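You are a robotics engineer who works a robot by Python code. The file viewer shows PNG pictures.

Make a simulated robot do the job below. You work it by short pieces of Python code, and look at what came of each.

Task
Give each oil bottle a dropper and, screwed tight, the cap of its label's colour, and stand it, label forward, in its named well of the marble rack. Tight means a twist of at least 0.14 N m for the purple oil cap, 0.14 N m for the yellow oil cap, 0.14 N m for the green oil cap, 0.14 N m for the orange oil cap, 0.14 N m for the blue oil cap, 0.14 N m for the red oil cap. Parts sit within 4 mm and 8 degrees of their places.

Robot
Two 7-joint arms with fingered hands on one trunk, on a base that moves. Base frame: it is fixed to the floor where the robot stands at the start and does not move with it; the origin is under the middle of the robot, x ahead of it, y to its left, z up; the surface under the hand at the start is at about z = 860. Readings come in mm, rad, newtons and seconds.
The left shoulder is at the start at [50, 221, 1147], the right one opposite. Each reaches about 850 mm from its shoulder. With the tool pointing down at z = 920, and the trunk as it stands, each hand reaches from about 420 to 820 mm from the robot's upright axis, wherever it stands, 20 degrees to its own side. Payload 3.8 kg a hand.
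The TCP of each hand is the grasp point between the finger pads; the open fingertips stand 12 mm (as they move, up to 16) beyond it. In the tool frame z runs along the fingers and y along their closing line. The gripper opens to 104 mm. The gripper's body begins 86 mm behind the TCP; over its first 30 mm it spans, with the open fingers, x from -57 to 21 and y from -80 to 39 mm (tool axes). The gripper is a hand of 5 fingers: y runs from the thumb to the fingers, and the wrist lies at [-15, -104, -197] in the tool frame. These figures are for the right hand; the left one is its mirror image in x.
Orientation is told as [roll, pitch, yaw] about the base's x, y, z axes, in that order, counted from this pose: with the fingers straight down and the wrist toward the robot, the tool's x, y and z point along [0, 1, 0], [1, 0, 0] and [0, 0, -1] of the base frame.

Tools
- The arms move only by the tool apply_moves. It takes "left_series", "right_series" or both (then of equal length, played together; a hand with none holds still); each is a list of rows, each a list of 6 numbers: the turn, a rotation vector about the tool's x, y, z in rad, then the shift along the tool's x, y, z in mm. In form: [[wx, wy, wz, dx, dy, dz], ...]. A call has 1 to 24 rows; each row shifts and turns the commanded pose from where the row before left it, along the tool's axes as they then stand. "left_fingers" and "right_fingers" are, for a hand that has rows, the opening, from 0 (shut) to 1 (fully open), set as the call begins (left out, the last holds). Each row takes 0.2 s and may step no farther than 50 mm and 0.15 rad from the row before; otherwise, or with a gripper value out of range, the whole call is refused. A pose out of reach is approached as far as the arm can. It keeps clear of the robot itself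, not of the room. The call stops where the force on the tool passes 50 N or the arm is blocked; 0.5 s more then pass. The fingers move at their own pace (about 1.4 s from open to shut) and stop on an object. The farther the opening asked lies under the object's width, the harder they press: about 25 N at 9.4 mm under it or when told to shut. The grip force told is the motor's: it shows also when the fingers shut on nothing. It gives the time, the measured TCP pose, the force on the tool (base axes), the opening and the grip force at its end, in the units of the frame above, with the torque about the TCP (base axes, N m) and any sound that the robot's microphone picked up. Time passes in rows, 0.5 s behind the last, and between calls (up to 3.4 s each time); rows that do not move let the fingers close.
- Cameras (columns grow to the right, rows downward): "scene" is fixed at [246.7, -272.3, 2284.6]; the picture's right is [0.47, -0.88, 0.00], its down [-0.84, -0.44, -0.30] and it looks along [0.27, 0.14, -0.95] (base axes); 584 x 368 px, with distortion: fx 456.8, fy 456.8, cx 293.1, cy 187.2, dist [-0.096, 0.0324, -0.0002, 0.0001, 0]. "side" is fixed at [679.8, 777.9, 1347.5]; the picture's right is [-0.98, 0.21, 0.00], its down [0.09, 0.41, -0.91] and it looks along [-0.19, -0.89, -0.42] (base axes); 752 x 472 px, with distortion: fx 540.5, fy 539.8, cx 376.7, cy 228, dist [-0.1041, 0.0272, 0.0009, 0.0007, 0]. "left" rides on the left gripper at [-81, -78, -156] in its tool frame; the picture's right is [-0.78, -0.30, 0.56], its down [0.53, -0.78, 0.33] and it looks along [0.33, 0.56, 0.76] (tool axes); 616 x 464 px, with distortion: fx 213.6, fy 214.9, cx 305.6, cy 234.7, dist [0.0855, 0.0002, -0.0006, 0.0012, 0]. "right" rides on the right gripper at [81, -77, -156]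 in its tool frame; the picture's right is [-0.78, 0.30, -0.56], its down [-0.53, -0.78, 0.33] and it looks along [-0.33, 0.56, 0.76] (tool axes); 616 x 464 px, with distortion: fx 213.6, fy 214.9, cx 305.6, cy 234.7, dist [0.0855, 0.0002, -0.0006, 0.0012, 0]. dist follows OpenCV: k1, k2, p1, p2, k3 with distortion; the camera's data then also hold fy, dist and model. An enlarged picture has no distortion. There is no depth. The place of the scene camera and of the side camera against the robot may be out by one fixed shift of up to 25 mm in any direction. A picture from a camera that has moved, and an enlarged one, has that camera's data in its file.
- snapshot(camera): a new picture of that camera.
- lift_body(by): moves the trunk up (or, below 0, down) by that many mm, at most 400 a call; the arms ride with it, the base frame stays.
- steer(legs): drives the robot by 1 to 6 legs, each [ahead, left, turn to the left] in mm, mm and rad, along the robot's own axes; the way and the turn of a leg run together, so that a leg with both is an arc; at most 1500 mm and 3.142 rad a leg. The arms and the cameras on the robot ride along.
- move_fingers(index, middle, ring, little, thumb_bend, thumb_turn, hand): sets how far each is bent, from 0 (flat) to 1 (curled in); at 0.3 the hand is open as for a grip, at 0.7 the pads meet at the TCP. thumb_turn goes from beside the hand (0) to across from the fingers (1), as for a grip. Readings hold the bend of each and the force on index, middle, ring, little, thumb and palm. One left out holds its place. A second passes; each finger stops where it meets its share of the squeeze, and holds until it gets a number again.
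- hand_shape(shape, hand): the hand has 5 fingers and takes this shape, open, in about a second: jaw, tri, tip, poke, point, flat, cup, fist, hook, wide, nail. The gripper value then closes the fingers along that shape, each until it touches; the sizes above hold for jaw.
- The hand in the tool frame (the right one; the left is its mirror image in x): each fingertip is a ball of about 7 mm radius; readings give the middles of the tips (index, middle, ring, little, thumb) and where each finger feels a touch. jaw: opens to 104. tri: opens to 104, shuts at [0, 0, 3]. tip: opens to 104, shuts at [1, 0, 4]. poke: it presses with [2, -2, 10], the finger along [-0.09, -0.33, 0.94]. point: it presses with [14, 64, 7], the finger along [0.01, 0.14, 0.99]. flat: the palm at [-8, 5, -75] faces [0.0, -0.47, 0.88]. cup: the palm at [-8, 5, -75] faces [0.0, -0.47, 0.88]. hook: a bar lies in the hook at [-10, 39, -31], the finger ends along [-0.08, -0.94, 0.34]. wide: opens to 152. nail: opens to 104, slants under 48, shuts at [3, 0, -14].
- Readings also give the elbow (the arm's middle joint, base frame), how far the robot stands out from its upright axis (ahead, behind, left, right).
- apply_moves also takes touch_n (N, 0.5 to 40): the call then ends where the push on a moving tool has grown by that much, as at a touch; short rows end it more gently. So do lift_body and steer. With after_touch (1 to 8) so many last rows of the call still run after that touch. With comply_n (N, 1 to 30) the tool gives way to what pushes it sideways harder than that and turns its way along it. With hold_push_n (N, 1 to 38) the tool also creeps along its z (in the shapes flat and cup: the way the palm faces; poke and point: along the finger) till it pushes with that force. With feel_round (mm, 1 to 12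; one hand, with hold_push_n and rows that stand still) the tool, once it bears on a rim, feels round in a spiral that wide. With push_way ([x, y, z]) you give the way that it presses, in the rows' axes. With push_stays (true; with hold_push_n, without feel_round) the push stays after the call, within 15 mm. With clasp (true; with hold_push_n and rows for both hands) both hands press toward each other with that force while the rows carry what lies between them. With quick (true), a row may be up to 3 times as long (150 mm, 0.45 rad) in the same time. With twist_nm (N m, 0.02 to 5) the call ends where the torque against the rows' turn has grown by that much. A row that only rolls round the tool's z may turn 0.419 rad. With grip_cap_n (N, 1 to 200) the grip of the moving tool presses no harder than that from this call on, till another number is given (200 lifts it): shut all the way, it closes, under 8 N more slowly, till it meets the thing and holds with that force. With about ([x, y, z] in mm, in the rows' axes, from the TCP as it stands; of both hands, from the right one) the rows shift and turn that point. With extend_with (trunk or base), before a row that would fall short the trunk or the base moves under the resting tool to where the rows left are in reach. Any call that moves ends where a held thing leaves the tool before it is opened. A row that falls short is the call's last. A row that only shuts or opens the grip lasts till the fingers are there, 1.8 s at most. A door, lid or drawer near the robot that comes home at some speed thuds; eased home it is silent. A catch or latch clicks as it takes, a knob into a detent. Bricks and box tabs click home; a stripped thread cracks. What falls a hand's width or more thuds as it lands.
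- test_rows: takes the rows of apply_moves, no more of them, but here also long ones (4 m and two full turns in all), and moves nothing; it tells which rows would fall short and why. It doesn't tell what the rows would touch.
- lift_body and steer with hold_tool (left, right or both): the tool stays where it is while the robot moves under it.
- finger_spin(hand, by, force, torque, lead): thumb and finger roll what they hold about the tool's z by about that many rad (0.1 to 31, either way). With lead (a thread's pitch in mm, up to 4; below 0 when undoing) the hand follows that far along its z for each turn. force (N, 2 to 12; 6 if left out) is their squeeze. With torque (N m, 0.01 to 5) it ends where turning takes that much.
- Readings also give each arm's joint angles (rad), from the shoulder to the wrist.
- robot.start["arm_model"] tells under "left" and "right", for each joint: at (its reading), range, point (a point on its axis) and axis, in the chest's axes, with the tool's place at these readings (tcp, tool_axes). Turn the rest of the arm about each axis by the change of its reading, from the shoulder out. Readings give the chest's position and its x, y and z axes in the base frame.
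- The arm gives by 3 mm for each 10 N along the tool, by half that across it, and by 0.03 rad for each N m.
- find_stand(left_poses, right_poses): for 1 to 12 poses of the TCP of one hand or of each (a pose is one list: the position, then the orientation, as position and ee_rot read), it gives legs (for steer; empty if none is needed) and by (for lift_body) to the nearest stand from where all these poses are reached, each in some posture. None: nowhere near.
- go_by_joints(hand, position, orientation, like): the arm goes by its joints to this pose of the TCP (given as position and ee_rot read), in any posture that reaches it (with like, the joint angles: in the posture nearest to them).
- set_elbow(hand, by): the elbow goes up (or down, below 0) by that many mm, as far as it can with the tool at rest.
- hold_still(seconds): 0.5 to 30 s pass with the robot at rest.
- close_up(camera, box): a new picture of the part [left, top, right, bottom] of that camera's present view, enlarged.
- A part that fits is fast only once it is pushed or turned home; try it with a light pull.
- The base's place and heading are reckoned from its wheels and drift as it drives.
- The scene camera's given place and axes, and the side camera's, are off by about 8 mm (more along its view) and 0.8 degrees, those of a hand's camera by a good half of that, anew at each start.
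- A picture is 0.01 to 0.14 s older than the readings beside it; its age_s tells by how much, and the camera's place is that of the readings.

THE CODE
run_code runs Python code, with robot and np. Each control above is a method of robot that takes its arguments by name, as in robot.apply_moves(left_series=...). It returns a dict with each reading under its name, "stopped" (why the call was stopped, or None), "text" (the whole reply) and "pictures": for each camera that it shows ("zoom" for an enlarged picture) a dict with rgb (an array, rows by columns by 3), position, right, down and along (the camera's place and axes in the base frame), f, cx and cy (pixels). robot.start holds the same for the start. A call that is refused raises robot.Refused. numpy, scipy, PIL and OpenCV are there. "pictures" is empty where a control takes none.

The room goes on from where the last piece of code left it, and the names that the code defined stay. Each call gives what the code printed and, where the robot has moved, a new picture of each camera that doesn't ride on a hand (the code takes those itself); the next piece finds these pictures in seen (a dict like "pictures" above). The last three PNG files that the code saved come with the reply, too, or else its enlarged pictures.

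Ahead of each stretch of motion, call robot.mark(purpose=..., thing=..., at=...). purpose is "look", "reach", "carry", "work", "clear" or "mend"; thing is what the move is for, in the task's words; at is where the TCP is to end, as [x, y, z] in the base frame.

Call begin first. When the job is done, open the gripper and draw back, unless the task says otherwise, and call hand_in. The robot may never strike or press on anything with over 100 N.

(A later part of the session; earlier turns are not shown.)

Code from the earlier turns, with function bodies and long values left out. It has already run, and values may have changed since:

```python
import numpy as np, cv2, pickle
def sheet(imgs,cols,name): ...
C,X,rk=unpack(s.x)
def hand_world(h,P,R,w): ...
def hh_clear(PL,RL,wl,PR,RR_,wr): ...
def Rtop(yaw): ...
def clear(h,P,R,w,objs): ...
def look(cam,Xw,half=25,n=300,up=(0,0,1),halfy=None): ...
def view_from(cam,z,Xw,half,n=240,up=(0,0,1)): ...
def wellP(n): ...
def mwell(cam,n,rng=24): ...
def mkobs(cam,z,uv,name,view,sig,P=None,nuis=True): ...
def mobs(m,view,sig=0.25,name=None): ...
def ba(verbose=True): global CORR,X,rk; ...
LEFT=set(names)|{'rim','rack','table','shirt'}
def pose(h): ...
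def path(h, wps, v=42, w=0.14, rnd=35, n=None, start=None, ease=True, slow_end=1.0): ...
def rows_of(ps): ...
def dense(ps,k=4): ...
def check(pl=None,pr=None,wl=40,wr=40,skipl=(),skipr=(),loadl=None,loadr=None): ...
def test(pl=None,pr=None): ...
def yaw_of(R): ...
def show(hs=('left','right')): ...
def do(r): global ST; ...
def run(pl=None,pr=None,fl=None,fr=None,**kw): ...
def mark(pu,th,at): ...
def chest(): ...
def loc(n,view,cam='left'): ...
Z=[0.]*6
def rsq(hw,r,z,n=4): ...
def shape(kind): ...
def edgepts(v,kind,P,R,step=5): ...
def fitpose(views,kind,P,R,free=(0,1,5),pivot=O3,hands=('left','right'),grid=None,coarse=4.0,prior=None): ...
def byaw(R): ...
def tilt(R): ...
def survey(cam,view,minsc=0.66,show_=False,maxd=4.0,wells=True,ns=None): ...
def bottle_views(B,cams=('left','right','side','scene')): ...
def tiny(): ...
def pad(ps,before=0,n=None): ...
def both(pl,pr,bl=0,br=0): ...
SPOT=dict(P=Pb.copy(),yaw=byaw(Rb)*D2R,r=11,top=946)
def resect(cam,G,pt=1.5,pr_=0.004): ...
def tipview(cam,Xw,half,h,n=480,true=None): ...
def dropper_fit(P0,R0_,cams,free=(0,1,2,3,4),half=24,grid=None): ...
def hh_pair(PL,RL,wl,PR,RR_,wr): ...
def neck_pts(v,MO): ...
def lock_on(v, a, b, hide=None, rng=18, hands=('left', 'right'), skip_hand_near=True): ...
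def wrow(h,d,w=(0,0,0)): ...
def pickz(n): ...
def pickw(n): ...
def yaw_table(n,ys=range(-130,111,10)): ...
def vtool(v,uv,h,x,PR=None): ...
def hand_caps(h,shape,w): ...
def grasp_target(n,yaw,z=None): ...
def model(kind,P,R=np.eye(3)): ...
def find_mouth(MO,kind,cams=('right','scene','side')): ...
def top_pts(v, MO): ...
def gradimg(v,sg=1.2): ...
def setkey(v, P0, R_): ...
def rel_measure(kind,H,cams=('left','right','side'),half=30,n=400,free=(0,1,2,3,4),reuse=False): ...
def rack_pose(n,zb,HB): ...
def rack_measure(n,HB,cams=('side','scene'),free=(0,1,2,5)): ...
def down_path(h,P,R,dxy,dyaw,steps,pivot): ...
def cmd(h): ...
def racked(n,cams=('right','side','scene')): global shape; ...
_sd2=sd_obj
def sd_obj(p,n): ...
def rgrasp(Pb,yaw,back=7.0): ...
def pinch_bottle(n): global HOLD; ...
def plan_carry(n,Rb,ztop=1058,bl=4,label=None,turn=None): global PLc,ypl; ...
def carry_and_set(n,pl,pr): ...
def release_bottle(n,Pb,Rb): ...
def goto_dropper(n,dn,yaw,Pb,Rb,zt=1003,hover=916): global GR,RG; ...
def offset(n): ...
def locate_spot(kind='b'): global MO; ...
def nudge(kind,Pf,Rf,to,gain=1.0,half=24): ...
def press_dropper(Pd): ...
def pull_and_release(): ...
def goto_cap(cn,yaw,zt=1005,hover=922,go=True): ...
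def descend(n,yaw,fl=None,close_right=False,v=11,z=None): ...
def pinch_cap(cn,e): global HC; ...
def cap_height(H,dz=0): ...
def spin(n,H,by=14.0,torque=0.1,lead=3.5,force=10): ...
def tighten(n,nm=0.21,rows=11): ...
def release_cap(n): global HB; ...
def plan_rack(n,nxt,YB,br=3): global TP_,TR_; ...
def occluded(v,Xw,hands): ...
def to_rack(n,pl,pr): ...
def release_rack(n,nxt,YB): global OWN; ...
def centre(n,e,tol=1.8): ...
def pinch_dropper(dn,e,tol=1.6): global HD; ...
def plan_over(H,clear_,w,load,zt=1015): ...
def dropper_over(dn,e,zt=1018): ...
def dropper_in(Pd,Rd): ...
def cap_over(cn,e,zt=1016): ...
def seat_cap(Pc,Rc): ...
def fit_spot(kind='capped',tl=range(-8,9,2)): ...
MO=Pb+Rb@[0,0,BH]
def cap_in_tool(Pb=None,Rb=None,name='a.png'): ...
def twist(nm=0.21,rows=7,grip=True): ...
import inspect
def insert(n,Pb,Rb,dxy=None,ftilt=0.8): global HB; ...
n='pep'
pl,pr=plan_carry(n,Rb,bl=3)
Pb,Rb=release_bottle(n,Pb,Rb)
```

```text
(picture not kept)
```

```python
dn='d5'; yaw=-92
print(test(path('left',[(np.r_[X['d5'][:2],1000],Rtop(yaw)),(np.r_[X['d5'][:2],887],Rtop(yaw))],v=46,w=0.148)).split('\n')[0])
goto_dropper(n,dn,yaw,Pb,Rb,zt=1008)
```

```text
every row is in reach
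{'left': (2.4, 'spot', 0.5), 'right': (10.2, 'spot', 10.0), 'hands': (18.8, 0.0), 'rows': 18} {'left': (20.8, 'd5', 17.0), 'right': (10.2, 'spot', 10.0), 'hands': (18.8, 0.0), 'rows': 18} every row is in reach
left off aim [ 0.6 -0.2  2.1] [ 0.07  0.23 -0.13]
right off aim [-1.2  1.3 -0.6] [-0.17  0.31 -0.14]
  > left joints allow a turn about the tool's z of: [2.094, -2.967]
  > right joints allow a turn about the tool's z of: [2.443, -1.396]
left [490.5 285.2 918.1] rpy [ -0.2   0.1 -92.1] F [0.3, 0.1, 0.6] T [-0.01, -0.02, -0.02] w 33.5 ff [0.0, 0.0, 0.1, 0.0, 0.1, 0.1] 
    q [ 1.18  1.56 -1.12  1.85  2.18 -1.36 -1.41] el [189.5, 451.4, 1144.0] tips [[-0.7, 24.1, 3.8], [0.2, -25.2, 2.7]]
right [ 662.4 -199.4  911.9] rpy [55.9  0.3 16.2] F [-1.0, 1.1, 0.1] T [-0.01, 0.0, 0.0] w 57.6 ff [0.0, 0.0, 0.0, 0.0, 0.1, 0.0] 
    q [ 0.87  0.93 -0.8   1.54  2.   -0.83  0.13] el [299.0, -501.9, 1018.6] tips [[9.3, 36.3, 4.0], [-9.7, 35.8, 3.9], [0.5, -36.4, 2.9]]
bottle in right tool [ 2.113 -0.661  2.416] 1.029423440848408
at 425 s; pictures: scene, side, a.png
```

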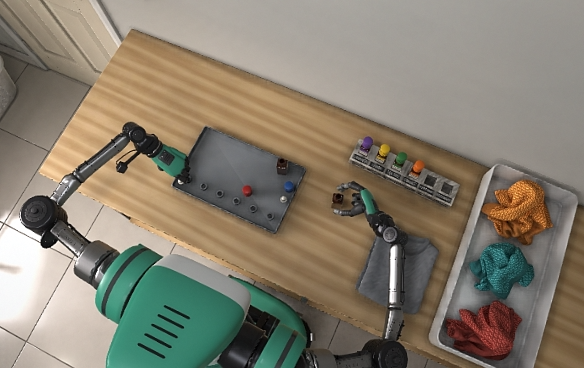

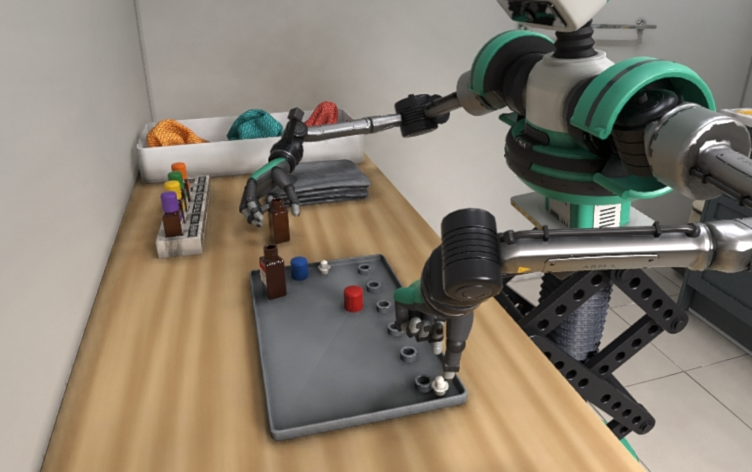

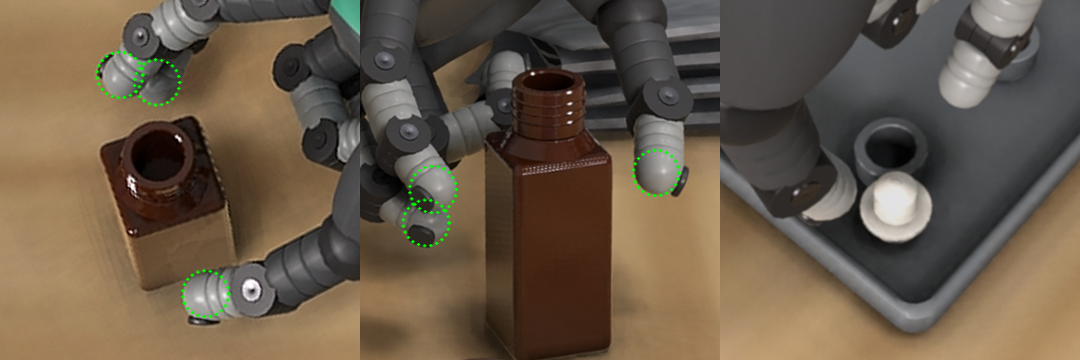

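```python
Pb2,Rb2,sc,ims=fitpose(bottle_views(Pb,('right','side','scene')),'bottle',np.r_[Pb[:2],860.3],Rb,free=(0,1,2,5),pivot=np.array([0,0,40.])); PR,RR_=pose('right')
print(Pb2,Pb,byaw(Rb2),'in tool',RR_.T@(Pb2+[0,0,52]-PR),sc,cmd('right')[0]-PR); sheet(ims,3,'a.png')
for dd in (0,-4):
    HBt=(RR_.T@(np.r_[Pb2[:2],860.5]-(PR+dd*np.r_[RR_[:2,2],0]/np.linalg.norm(RR_[:2,2]))),RR_.T@Rb2); T_,Rr_=rack_pose('pep',rk[3]-23.5,HBt)
    print(dd,HBt[0].round(1),[round(clear('right',T_,Rr_,w_,['in_ora'])[0],1) for w_ in (27,36)],round(clear('right',T_,Rr_,27,['rack'])[0],1))
```

```text
[ 660.542 -196.158  859.557] [ 660.663 -194.232  858.616] -73.16260478554089 in tool [ 1.746 -0.876  3.203] 0.5997950913520451 [ 1.064 -1.092  0.463]
0 [-40.5  -0.6  31.8] [np.float64(1.4), np.float64(-1.7)] 10.2
-4 [-38.3  -0.6  35.1] [np.float64(2.5), np.float64(-0.2)] 10.2
at 425 s; pictures: scene, side, a.png
```

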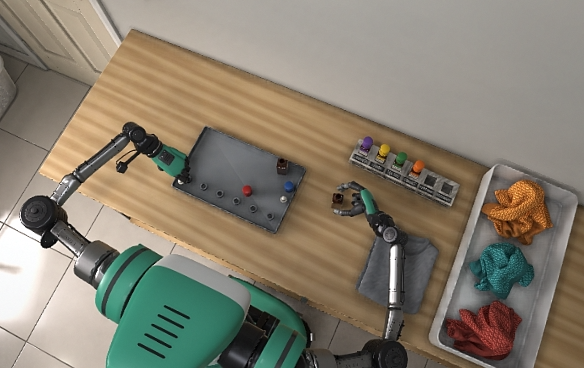

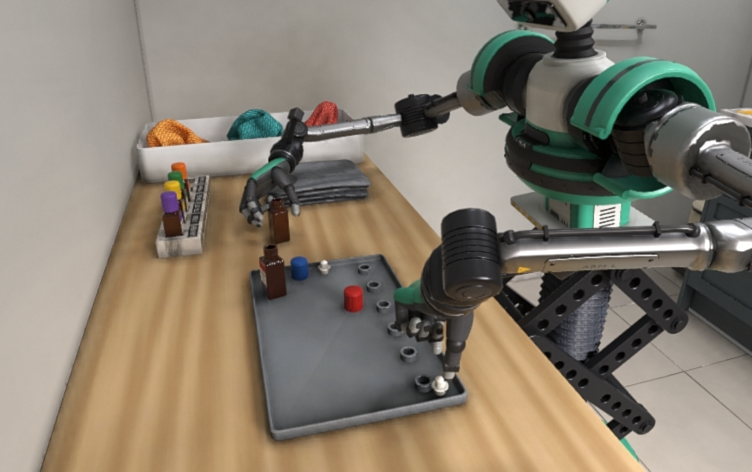

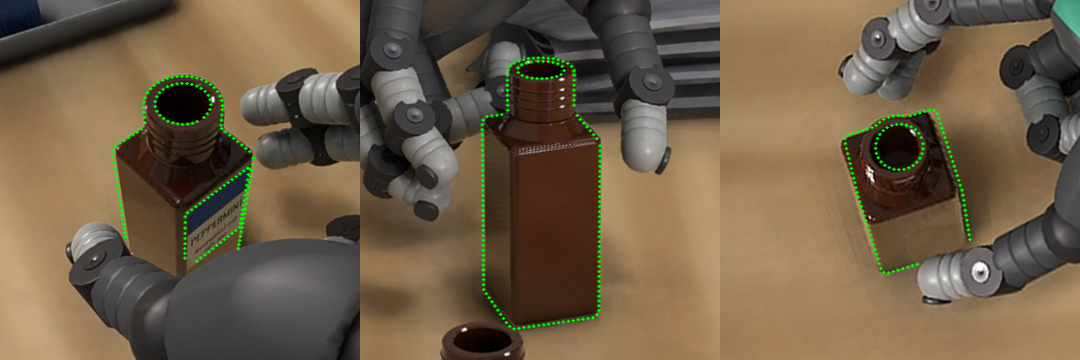

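```python
def descend(n,yaw,fl=None,close_right=False,v=11,z=None,dr=None):
    G=survey('left',None,wells=False); TL_=resect('left',G); bias=(TL_[0]-pose('left')[0])*0.5
    T=grasp_target(n,yaw,z)-bias
    pl=path('left',[(T+[0,0,16],Rtop(yaw)),(T,Rtop(yaw))],v=v,start=cmd('left')); pl.append(pl[-1])
    c=check(pl,wl=pickw(n),wr=27,skipl=[n,'rim']); print(c); assert c['left'][0]>2
    if close_right:
        rr=[Z]*(len(pl)-1)
        if dr is not None: rr[0]=wrow('right',dr)
        run(pl,rr,fl=fl,fr=0.0,grip_cap_n=20)
    else: run(pl,fl=fl)
    show(['left']+['right']*close_right); return offset(n)
f_=RR_[:,2]*[1,1,0]; f_/=np.linalg.norm(f_)
SPOT.update(P=Pb2.copy())
e=descend(dn,yaw,fl=0.26,close_right=True,z=890.3,dr=-3.2*f_)
sheet([look('left',X[dn]-[0,0,6],30,400)['rgb'],tipview('side',X[dn]-[0,0,6],30,'left',400),look('right',SPOT['P']+[0,0,55],55,400)['rgb']],3,'a.png')
```

```text
left [('ros', [-4.6, 7.9]), ('c_pep', [-2.7, 7.2]), ('d5', [0.3, 1.5]), ('d6', [-1.6, 6.3]), ('r1', [0.1, 1.9]), ('r3', [0.0, 3.1]), ('r4', [-0.2, 3.8]), ('r5', [-0.3, 4.5]), ('r6', [-0.5, 5.3])] left out []
true tool - read: [-1.02 -0.93  1.49] [-0.13 -0.13  0.03] rms 0.12
{'left': (4.0, 'r1', 5.0), 'hands': (450.2, 5.0), 'rows': 6}
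left off aim [0.3 0.8 0.1] [ 0.07  0.23 -0.13]
  > left joints allow a turn about the tool's z of: [2.094, -3.665]
  > right joints allow a turn about the tool's z of: [2.443, -1.396]
left [490.8 286.7 889.7] rpy [ -0.2   0.1 -92.1] F [0.5, -0.1, 0.1] T [-0.01, 0.04, 0.04] w 25.6 ff [0.0, 0.0, 0.0, 0.1, 0.1, 0.0] 
    q [ 1.13  1.55 -1.15  1.83  2.17 -1.3  -1.46] el [191.1, 450.5, 1134.8] tips [[0.0, 20.4, 4.0], [-0.4, -21.1, 3.6]]
right [ 662.2 -203.2  911.1] rpy [55.9  0.3 16.2] F [0.0, -0.1, 0.4] T [0.0, -0.01, 0.02] w 24.8 ff [5.8, 6.8, 0.0, 0.0, 12.4, 0.0] 
    q [ 0.87  0.93 -0.79  1.53  2.   -0.84  0.12] el [299.0, -501.9, 1018.6] tips [[7.8, 17.3, 3.9], [-9.2, 17.6, 4.8], [-0.4, -24.9, 2.6]]
left [('ros', [-1.1, 2.5]), ('c_ros', [0.2, 0.9]), ('c_pep', [-0.9, 2.5]), ('d5', [0.5, -0.3]), ('d6', [-0.3, 1.8]), ('r3', [0.4, 0.3]), ('r4', [0.4, 0.5]), ('r6', [0.2, 1.2])] left out ['r1', 'r5']
true tool - read: [-0.6   0.15  0.03] [-0.09 -0.1  -0.01] rms 0.13
still to go (tool axes) [-0.   1.5  2.4]
at 426 s; pictures: scene, side, a.png
```

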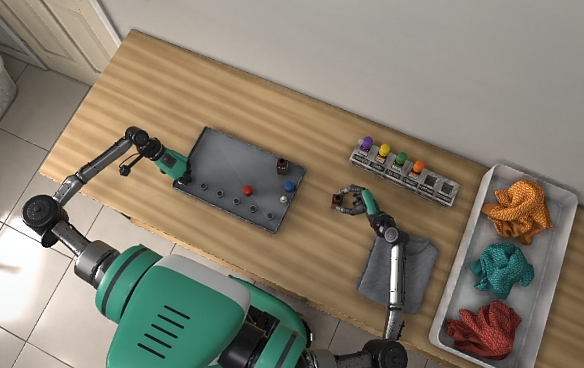

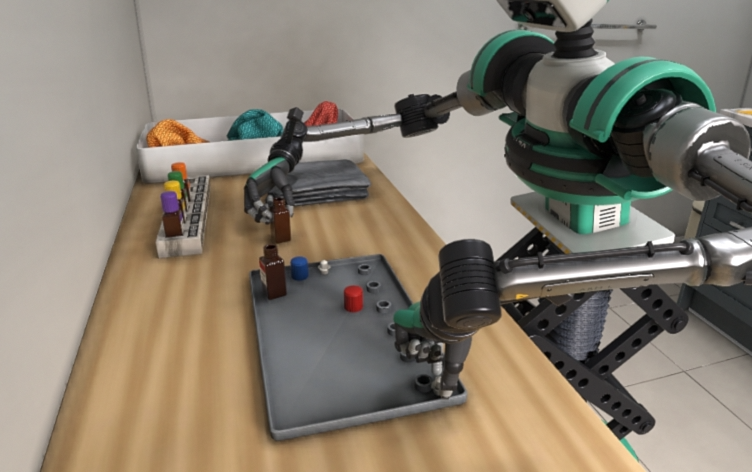

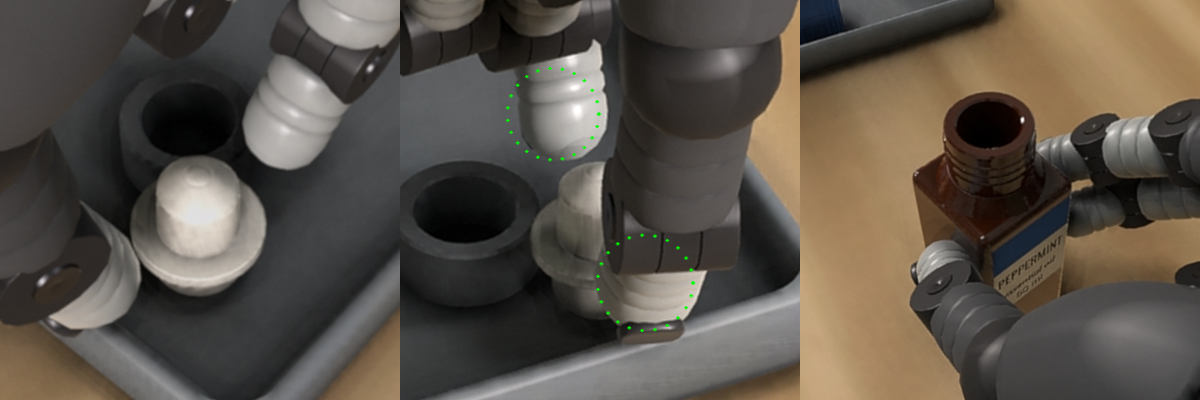

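```python
run([[0,0,0,0,0.5,0.9],[0,0,0,0,0.4,0.8],Z],touch_n=2.0); show(); e=offset(dn)
sheet([look('left',X[dn]-[0,0,6],30,400)['rgb'],tipview('side',X[dn]-[0,0,6],30,'left',400)],2,'a.png')
```

```text
> left joints allow a turn about the tool's z of: [2.094, -3.665]
left [489.6 284.7 887.9] rpy [ -0.2   0.1 -92.1] F [-1.2, -0.4, 1.0] T [0.0, 0.0, -0.01] w 25.6 ff [0.0, 0.0, 0.0, 0.0, 0.3, 0.0] 
    q [ 1.13  1.55 -1.15  1.84  2.17 -1.3  -1.46] el [190.5, 452.6, 1135.2] tips [[0.0, 20.4, 4.0], [-0.4, -21.1, 3.6]]
right [ 662.2 -203.2  911.2] rpy [55.9  0.3 16.2] F [0.5, 0.8, 0.5] T [0.0, -0.07, -0.01] w 22.8 ff [10.0, 10.0, 0.0, 0.0, 19.8, 0.0] 
    q [ 0.87  0.93 -0.79  1.53  2.   -0.84  0.12] el [299.0, -501.9, 1018.6] tips [[7.8, 17.3, 3.9], [-9.2, 17.6, 4.8], [0.4, -23.1, 3.3]]
left [('ros', [-3.1, 5.4]), ('c_ros', [-0.4, 2.1]), ('c_pep', [-1.7, 4.5]), ('d5', [-0.1, -0.1]), ('d6', [-0.8, 3.6]), ('r3', [0.1, 1.1]), ('r4', [0.1, 1.5]), ('r6', [0.1, 2.7])] left out ['r1', 'r5']
true tool - read: [-0.39  0.32  0.73] [-0.09 -0.1  -0.1 ] rms 0.12
still to go (tool axes) [ 0.9 -0.4  1.3]
at 427 s; pictures: scene, side, a.png
```

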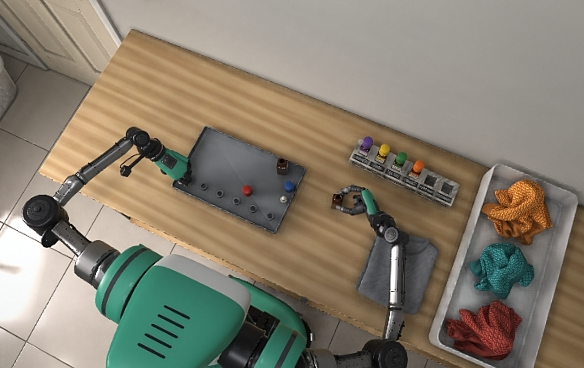

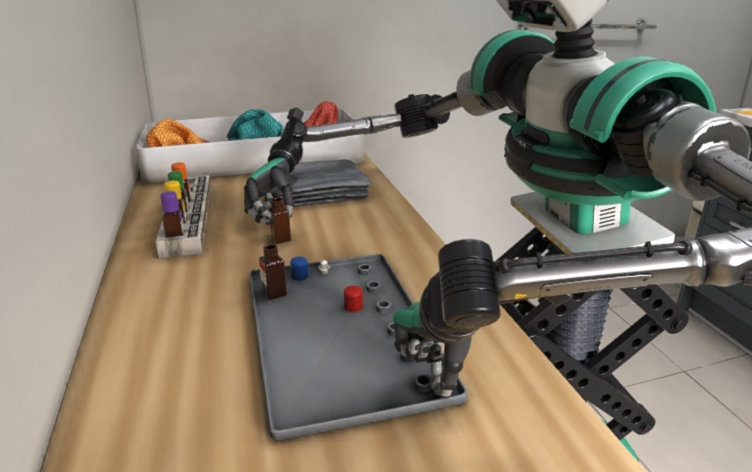

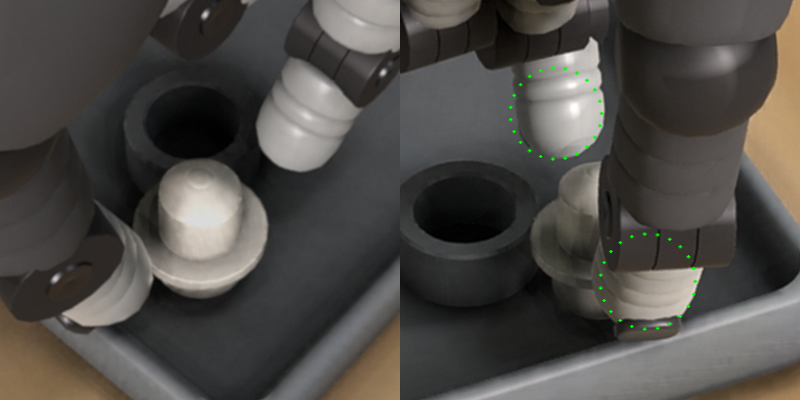

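```python
PSI=-76
Pd,Rd=dropper_over(dn,e,zt=1020)
```

```text
> left joints allow a turn about the tool's z of: [2.094, -3.665]
left [489.7 284.7 887.8] rpy [ -0.2   0.1 -92.1] F [0.5, 0.5, -0.8] T [0.0, 0.01, -0.02] w 7.6 ff [6.7, 0.1, 0.0, 0.0, 6.7, 0.0] 
    q [ 1.13  1.55 -1.15  1.84  2.17 -1.3  -1.46] el [190.5, 452.6, 1135.2] tips [[-1.2, 9.9, 3.5], [1.4, -13.2, 2.9]]
[ 0.053 -0.081  0.   ] 0.7784424409020957
[ 0.356 -1.61  21.393]
[('right', np.float64(0.79), array([ 659.1, -196.6,  946.5])), ('scene', np.float64(0.72), array([ 657.8, -194.9,  946.5])), ('side', np.float64(0.68), array([ 658. , -194.9,  946.5]))]
mouth [ 657.788 -194.942  946.5  ]
{'left': (15.5, 'table', 0.0), 'left load': (85.5, 'ros', 10.75), 'hands': (29.9, 17.0), 'rows': 18} every row is in reach
left off aim [ 0.5 -0.7  2.2] [ 0.12 -0.26 -0.09]
  > left joints allow a turn about the tool's z of: [0.524, -2.094]
left [ 658.3 -197.3  975.6] rpy [  0.3   0.1 -76.1] F [-0.5, 0.0, -0.2] T [0.0, -0.01, 0.0] w 7.0 ff [6.5, 0.0, 0.0, 0.0, 6.4, 0.0] 
    q [ 1.61  0.12 -1.33  1.15  1.59 -1.12 -0.35] el [449.2, 166.2, 1126.2] tips [[-2.4, 10.6, 3.7], [-1.0, -13.2, 2.4]]
left [ 0.5 -0.7]; right [1.8 1. ]; side [-0.3 -0. ]; 
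 dropper foot - mouth [-0.9 -0.2  7.4] tilt [ 1.7 -1.3] sc 0.69 vs read [-1.4  0.5 -0.3]
at 433 s; pictures: scene, side, b.png, a.png
```

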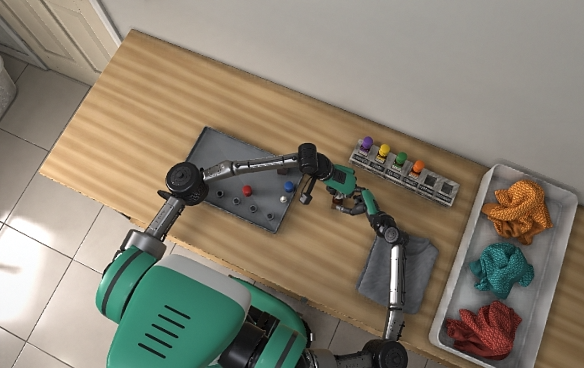

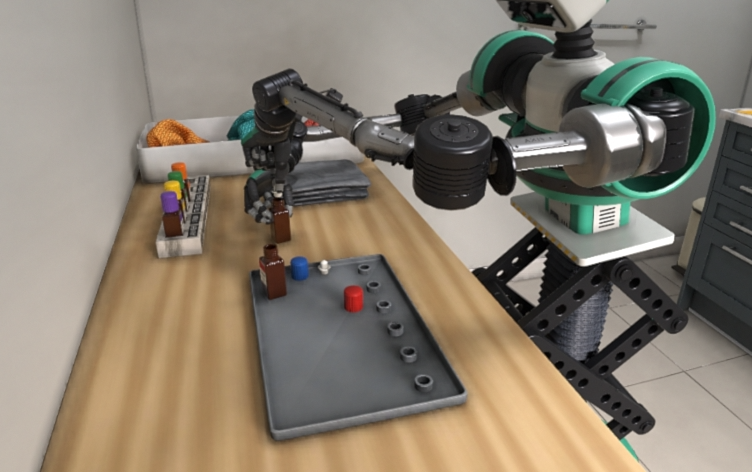

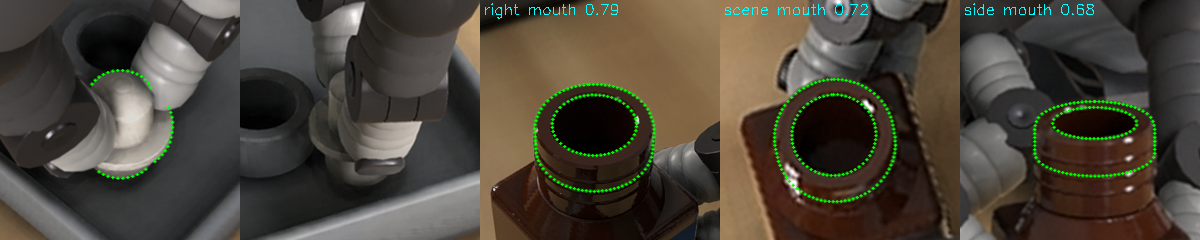

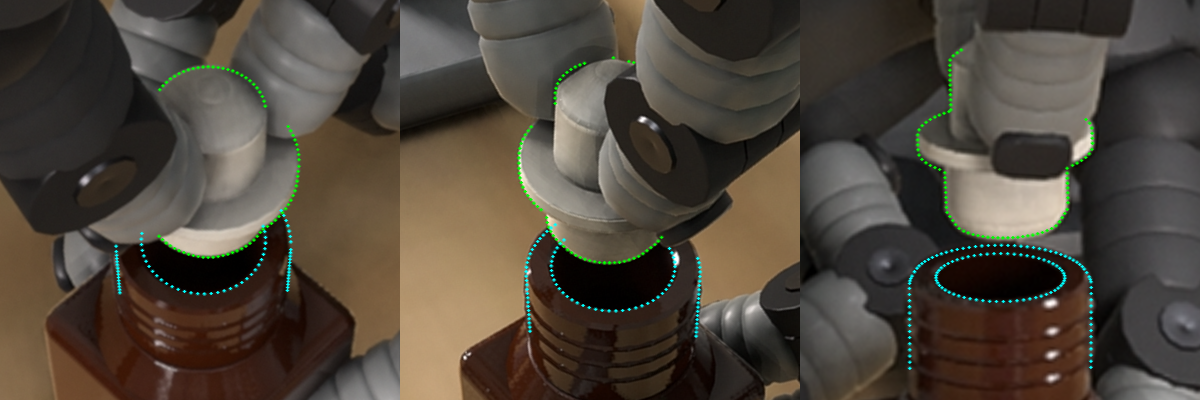

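```python
ok,Pd,Rd=dropper_in(Pd,Rd); print(ok)
```

```text
cmd - read [ 0.5  1.4 -1.6] step [ 0.6 -0.6 -4.4]
moved [ 2.6  0.8 -4.6] F [-0.1, -0.3, -0.1]
left [-0.5 -0.4]; right [1.8 1. ]; side [-0.4  0.1]; 
 dropper foot - mouth [0.7 0.4 3.2] tilt [ 1.6 -1.9] sc 0.67 vs read [-1.  -0.2  0.3]
STOPPED: stopped in row 9 (left hand): the force on the tool changed by as much as was asked; the commanded pose now lies on the row's line, as far along as the tool got
  > left joints allow a turn about the tool's z of: [0.524, -2.094]
  > heard: snap
  > stopped in row 9 (left hand): the force on the tool changed by as much as was asked; the commanded pose now lies on the row's line, as far along as the tool got
left [ 659.2 -197.   958. ] rpy [  0.3  -0.1 -76.1] F [-0.2, 1.0, 0.8] T [-0.01, 0.01, -0.02] w 7.4 ff [12.2, 0.0, 0.1, 0.0, 12.0, 0.0] 
    q [ 1.6   0.12 -1.36  1.15  1.59 -1.09 -0.36] el [444.6, 167.9, 1116.0] tips [[-0.6, 9.3, 3.8], [-0.7, -11.8, 2.8]]
right [ 662.  -203.5  911.3] rpy [55.9  0.3 16.2] F [0.2, -0.6, -0.5] T [-0.02, 0.0, -0.03] w 22.8 ff [9.4, 10.6, 0.0, 0.0, 20.4, 0.1] 
    q [ 0.87  0.93 -0.79  1.53  2.   -0.84  0.12] el [301.5, -501.6, 1018.5] tips [[7.8, 17.3, 3.9], [-9.2, 17.6, 4.8], [0.4, -23.1, 3.3]]
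moved [ -1.7  -0.5 -13. ] expected -12.260493992930128
True
at 436 s; pictures: scene, side, b.png, a.png
```

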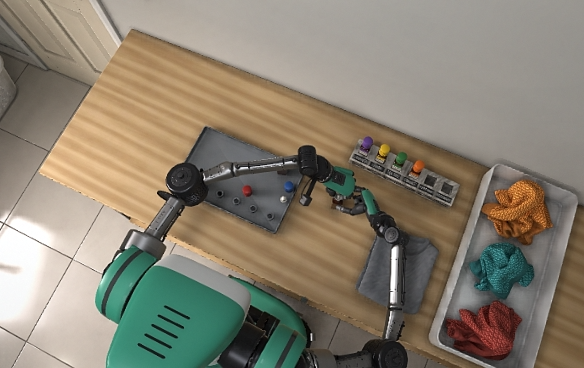

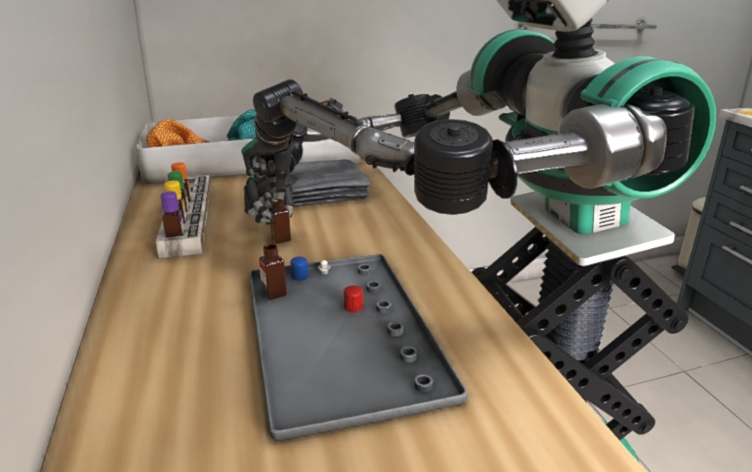

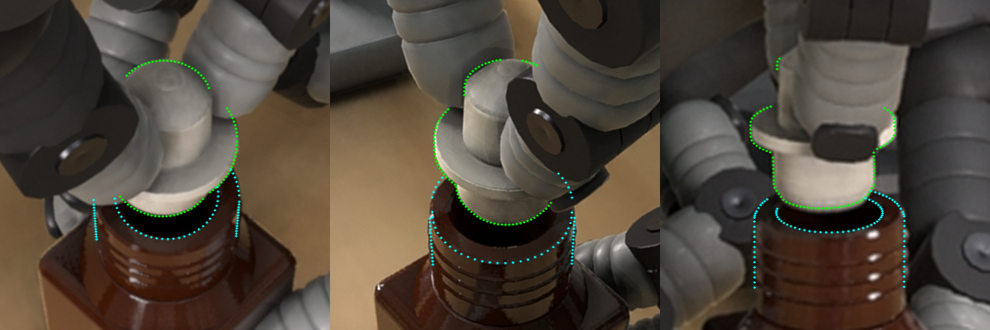

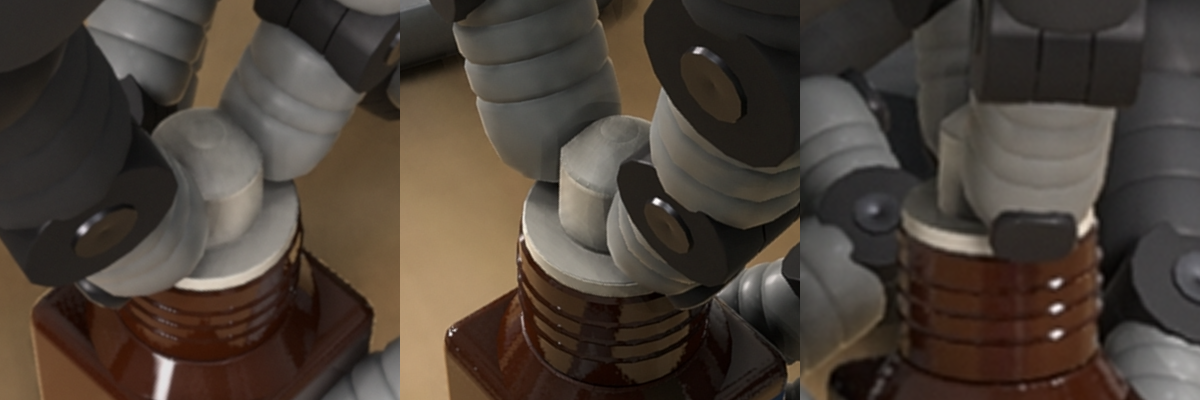

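```python
pull_and_release()
cn='c_pep'
for y in range(-125,-64,5):
    P_=np.r_[X[cn][:2],pickz(cn)]
    print(y,{o:round(min(clear('left',P_+[0,0,dz],Rtop(y),43,[o])[0] for dz in (0,15,30,50,80)),1) for o in ('ros','d6','rim','spot')},round(min(hh_clear(P_+[0,0,dz],Rtop(y),43,*pose('right'),27) for dz in (0,30,80)),1))
sheet([look(c,MO+[0,0,3],22,300)['rgb'] for c in ('left','right','side')],3,'a.png')
```

```text
pull: stopped in row 3 (left hand): the force on the tool changed by as much as was asked; the commanded pose now lies on the row's line, as far along as the tool got [ 0.1 -0.4  0.2] [0.0, 0.5, -0.5]
-125 {'ros': np.float64(2.2), 'd6': np.float64(17.2), 'rim': np.float64(3.9), 'spot': np.float64(90.0)} 101.5
-120 {'ros': np.float64(4.4), 'd6': np.float64(19.5), 'rim': np.float64(4.2), 'spot': np.float64(92.6)} 103.8
-115 {'ros': np.float64(6.9), 'd6': np.float64(21.7), 'rim': np.float64(4.2), 'spot': np.float64(94.6)} 105.3
-110 {'ros': np.float64(9.5), 'd6': np.float64(24.0), 'rim': np.float64(4.2), 'spot': np.float64(95.8)} 106.3
-105 {'ros': np.float64(12.3), 'd6': np.float64(26.2), 'rim': np.float64(4.3), 'spot': np.float64(97.4)} 107.6
-100 {'ros': np.float64(15.3), 'd6': np.float64(28.4), 'rim': np.float64(4.4), 'spot': np.float64(98.5)} 109.2
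-95 {'ros': np.float64(18.3), 'd6': np.float64(30.5), 'rim': np.float64(4.5), 'spot': np.float64(98.5)} 109.0
-90 {'ros': np.float64(15.6), 'd6': np.float64(32.6), 'rim': np.float64(4.6), 'spot': np.float64(98.9)} 109.0
-85 {'ros': np.float64(12.2), 'd6': np.float64(34.0), 'rim': np.float64(4.6), 'spot': np.float64(99.6)} 109.3
-80 {'ros': np.float64(8.9), 'd6': np.float64(32.0), 'rim': np.float64(4.5), 'spot': np.float64(100.2)} 110.0
-75 {'ros': np.float64(5.8), 'd6': np.float64(29.9), 'rim': np.float64(4.5), 'spot': np.float64(99.5)} 109.3
-70 {'ros': np.float64(2.9), 'd6': np.float64(27.7), 'rim': np.float64(4.3), 'spot': np.float64(99.0)} 108.8
-65 {'ros': np.float64(0.5), 'd6': np.float64(25.6), 'rim': np.float64(4.2), 'spot': np.float64(98.9)} 108.5
at 438 s; pictures: scene, side, a.png
```

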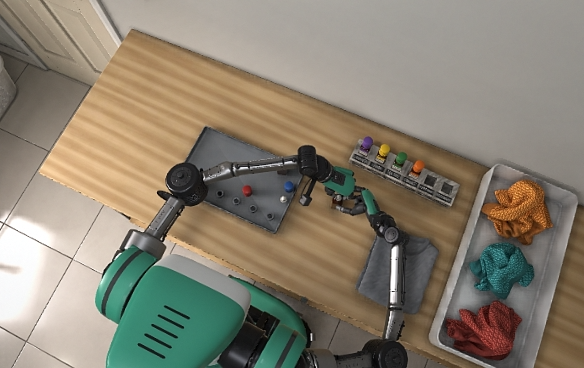

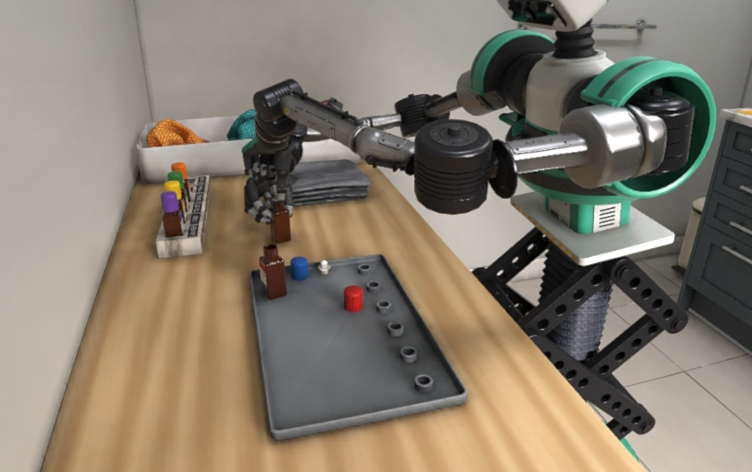

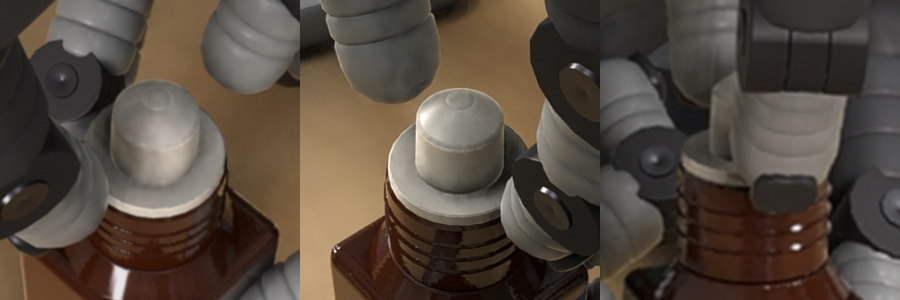

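```python
yaw=-93
goto_cap(cn,yaw,zt=1000)
sheet([look('left',X[cn],60,420)['rgb'],look('side',X[cn]+[20,20,40],90,420)['rgb'],look('scene',X[cn]+[20,20,40],90,420,up=(1,0,0))['rgb']],3,'a.png')
```

```text
{'left': (17.6, 'c_pep', 9.0), 'hands': (17.5, 0.0), 'rows': 10} every row is in reach
left off aim [-2.8 -0.2  0. ] [-0.17 -0.05  0.24]
  > left joints allow a turn about the tool's z of: [1.396, -3.84]
left [631.7 -37.7 922. ] rpy [  0.1  -0.2 -92.8] F [-0.1, 0.3, 0.1] T [0.03, 0.02, 0.0] w 39.1 ff [0.0, 0.0, 0.0, 0.0, 0.0, 0.0] 
    q [ 1.42  0.55 -1.23  1.44  1.76 -1.26 -0.83] el [410.4, 290.3, 1082.5] tips [[-0.1, 27.4, 4.3], [-0.3, -28.9, 3.6]]
at 441 s; pictures: scene, side, a.png
```

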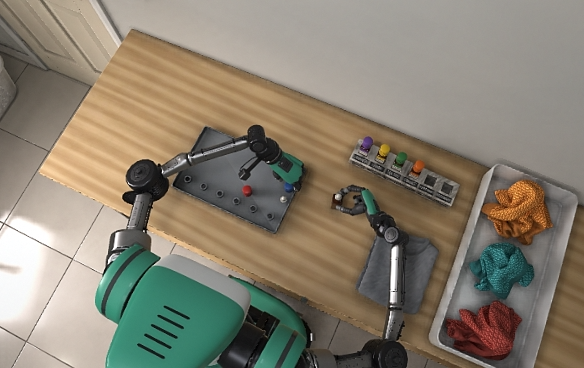

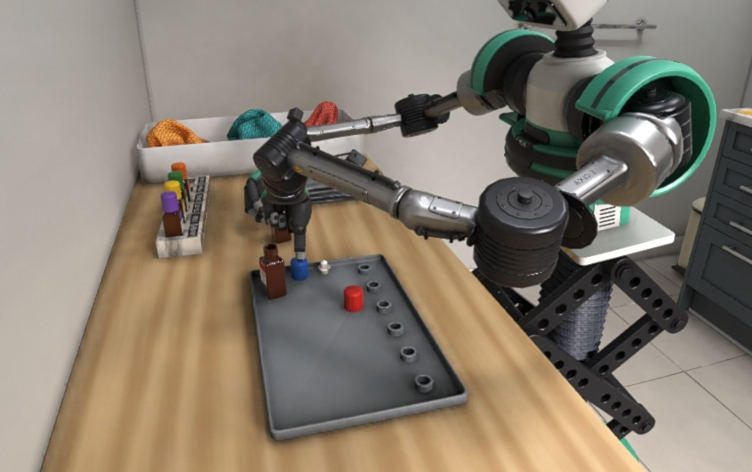

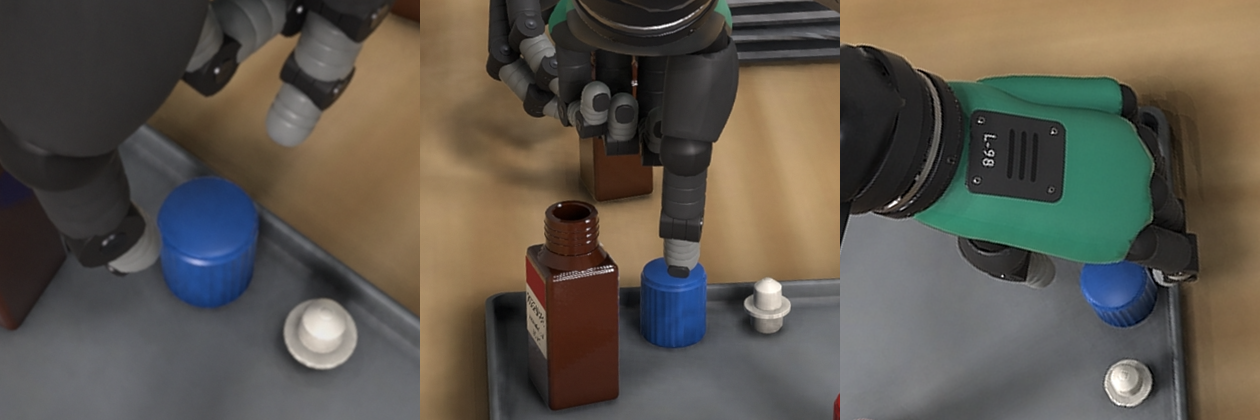

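```python
e=descend(cn,yaw)
sheet([look('left',X[cn],35,360)['rgb'],tipview('side',X[cn]+[15,0,20],70,'left',360)],2,'a.png')
```

```text
left [('ros', [-1.8, 1.3]), ('c_ros', [0.2, 0.3]), ('c_pep', [-0.5, 1.5]), ('d6', [-0.1, 1.5]), ('r5', [0.8, 0.9]), ('r6', [0.8, 1.5])] left out []
true tool - read: [-0.29 -0.75  1.97] [ 0.04  0.11 -0.01] rms 0.09
{'left': (17.9, 'table', 6.0), 'hands': (108.1, 6.0), 'rows': 7}
left off aim [-0.9 -1.   0.8] [ 0.17 -0.01  0.24]
  > left joints allow a turn about the tool's z of: [1.396, -3.84]
left [633.7 -38.1 890.8] rpy [  0.    0.2 -92.8] F [0.6, -0.1, 1.2] T [-0.03, -0.03, -0.04] w 39.1 ff [0.0, 0.1, 0.0, 0.0, 0.0, 0.0] 
    q [ 1.39  0.54 -1.27  1.42  1.75 -1.21 -0.87] el [411.0, 288.7, 1071.8] tips [[-0.1, 27.4, 4.3], [-0.3, -28.9, 3.6]]
left [('ros', [-0.5, 1.1]), ('c_ros', [0.3, 0.2]), ('c_pep', [0.1, 1.3]), ('d6', [0.3, 1.2]), ('r5', [0.8, 0.8]), ('r6', [0.9, 1.2])] left out []
true tool - read: [-0.55 -0.75  0.89] [ 0.02  0.12 -0.05] rms 0.13
still to go (tool axes) [ 1.5 -1.4  0.7]
at 442 s; pictures: scene, side, a.png
```

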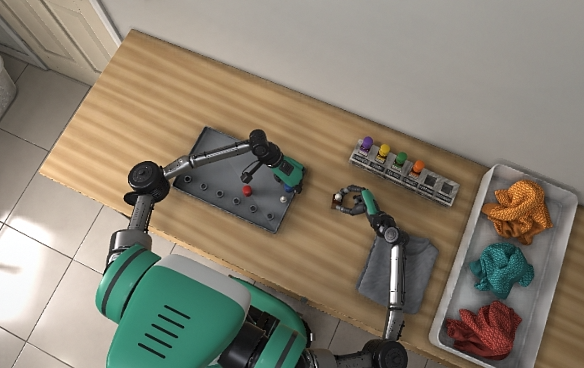

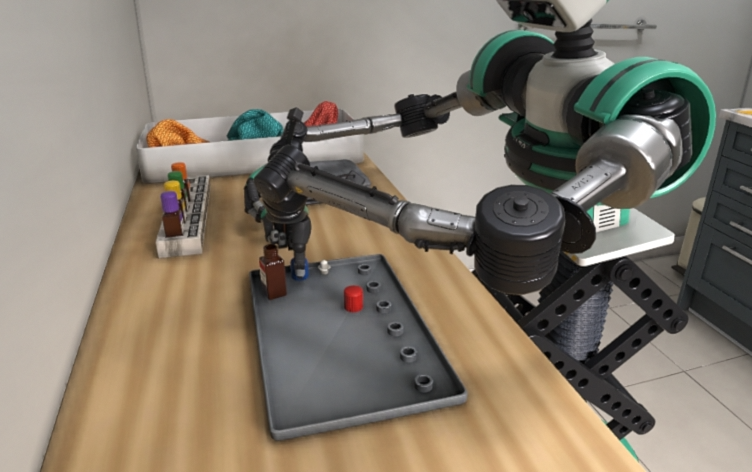

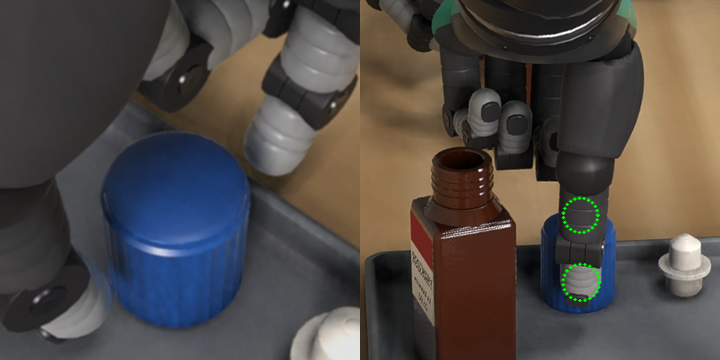

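```python
PSI=-74
Pc,Rc=cap_over(cn,e,zt=1012)
```

```text
> left joints allow a turn about the tool's z of: [1.396, -3.84]
left [633.7 -37.9 890.9] rpy [  0.    0.2 -92.8] F [0.4, 0.0, 0.4] T [-0.01, 0.04, 0.02] w 23.0 ff [8.4, 0.0, 0.0, 0.0, 8.1, 0.0] 
    q [ 1.39  0.54 -1.27  1.42  1.75 -1.21 -0.87] el [411.0, 288.7, 1071.8] tips [[-0.3, 17.0, 4.2], [-0.6, -22.5, 3.0]]
[1.139 2.931 0.   ] 0.6587780114344962
[ 1.782 -4.365 24.345]
[('right', np.float64(0.83), array([ 659.5, -195.8,  946.5])), ('scene', np.float64(0.89), array([ 658.3, -195.1,  946.5]))]
mouth [ 658.313 -195.103  946.5  ]
{'left': (17.7, 'ros', 0.0), 'left load': (13.1, 'd6', 0.0), 'hands': (34.4, 9.0), 'rows': 10} every row is in reach
left off aim [-0.8  1.1  0.4] [-0.07  0.04 -0.48]
  > left joints allow a turn about the tool's z of: [0.698, -2.094]
left [ 657.  -198.7  989.2] rpy [ -0.1  -0.1 -74.5] F [0.7, -0.4, 0.0] T [-0.02, -0.01, -0.02] w 23.4 ff [4.8, 0.0, 0.0, 0.0, 4.9, 0.1] 
    q [ 1.64  0.12 -1.33  1.16  1.6  -1.13 -0.3 ] el [447.4, 170.2, 1130.8] tips [[-0.3, 17.0, 4.2], [-0.6, -22.5, 3.0]]
left [ 0.3 -0.3]; right [1.3 0.6]; side [ 0.6 -0.4]; 
 cap foot - mouth [-0.7 -1.2 19. ] tilt [0.1 0.1] sc 0.64 vs read [ 0.1 -2.3  0.7]
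at 446 s; pictures: scene, side, b.png, a.png
```

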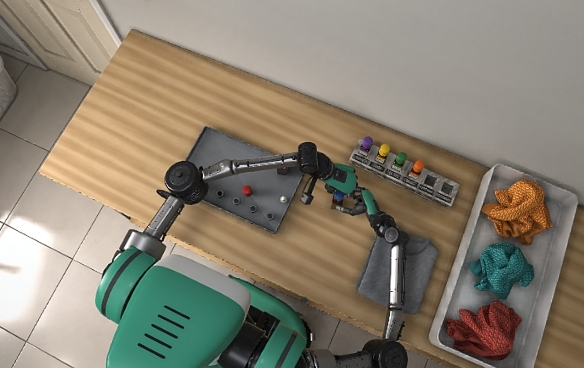

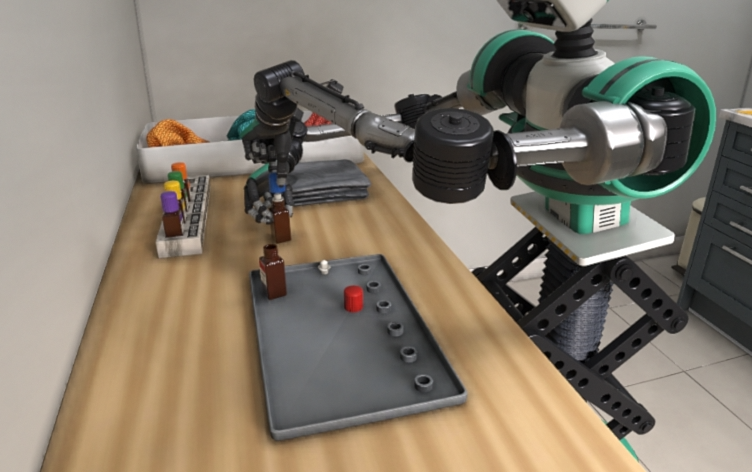

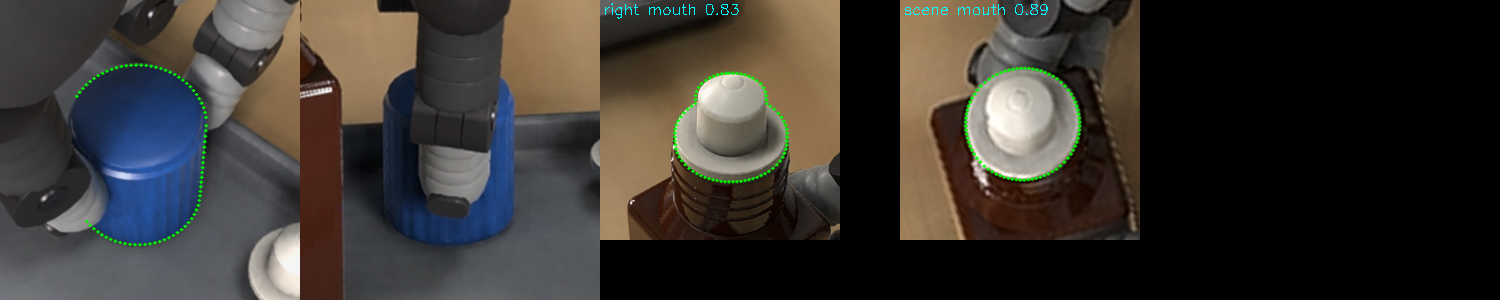

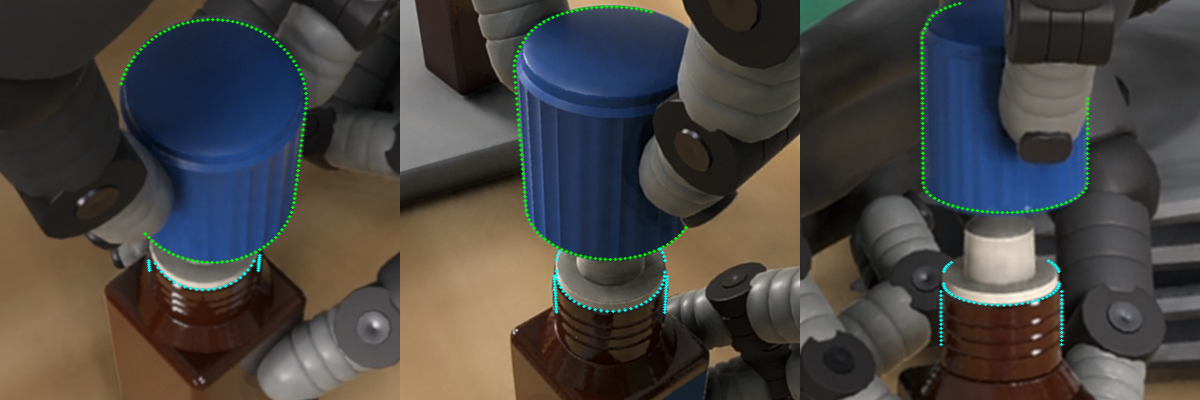

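```python
Pc,Rc=nudge('cap',Pc,Rc,8.5,half=34); show(['left'])
```

```text
cmd - read [-0.2 -1.6 -0.5] step [  0.8   2.  -10.3]
moved [ -0.1   1.9 -11.5] F [-0.1, 0.0, 0.2]
left None; right [1.3 0.6]; side [ 0.3 -0.7]; 
 cap foot - mouth [-0.9  0.3  8.6] tilt [1.  2.8] sc 0.64 vs read [-0.1 -0.4  1. ]
  > left joints allow a turn about the tool's z of: [0.698, -2.094]
left [ 656.9 -196.8  977.7] rpy [ -0.1  -0.1 -74.5] F [-0.1, 0.0, 0.2] T [-0.02, 0.0, -0.03] w 23.4 ff [4.9, 0.0, 0.1, 0.0, 4.9, 0.0] 
    q [ 1.62  0.13 -1.34  1.17  1.58 -1.12 -0.31] el [448.5, 167.9, 1125.1] tips [[-0.3, 17.0, 4.2], [-0.6, -22.5, 3.0]]
at 447 s; pictures: scene, side, a.png
```

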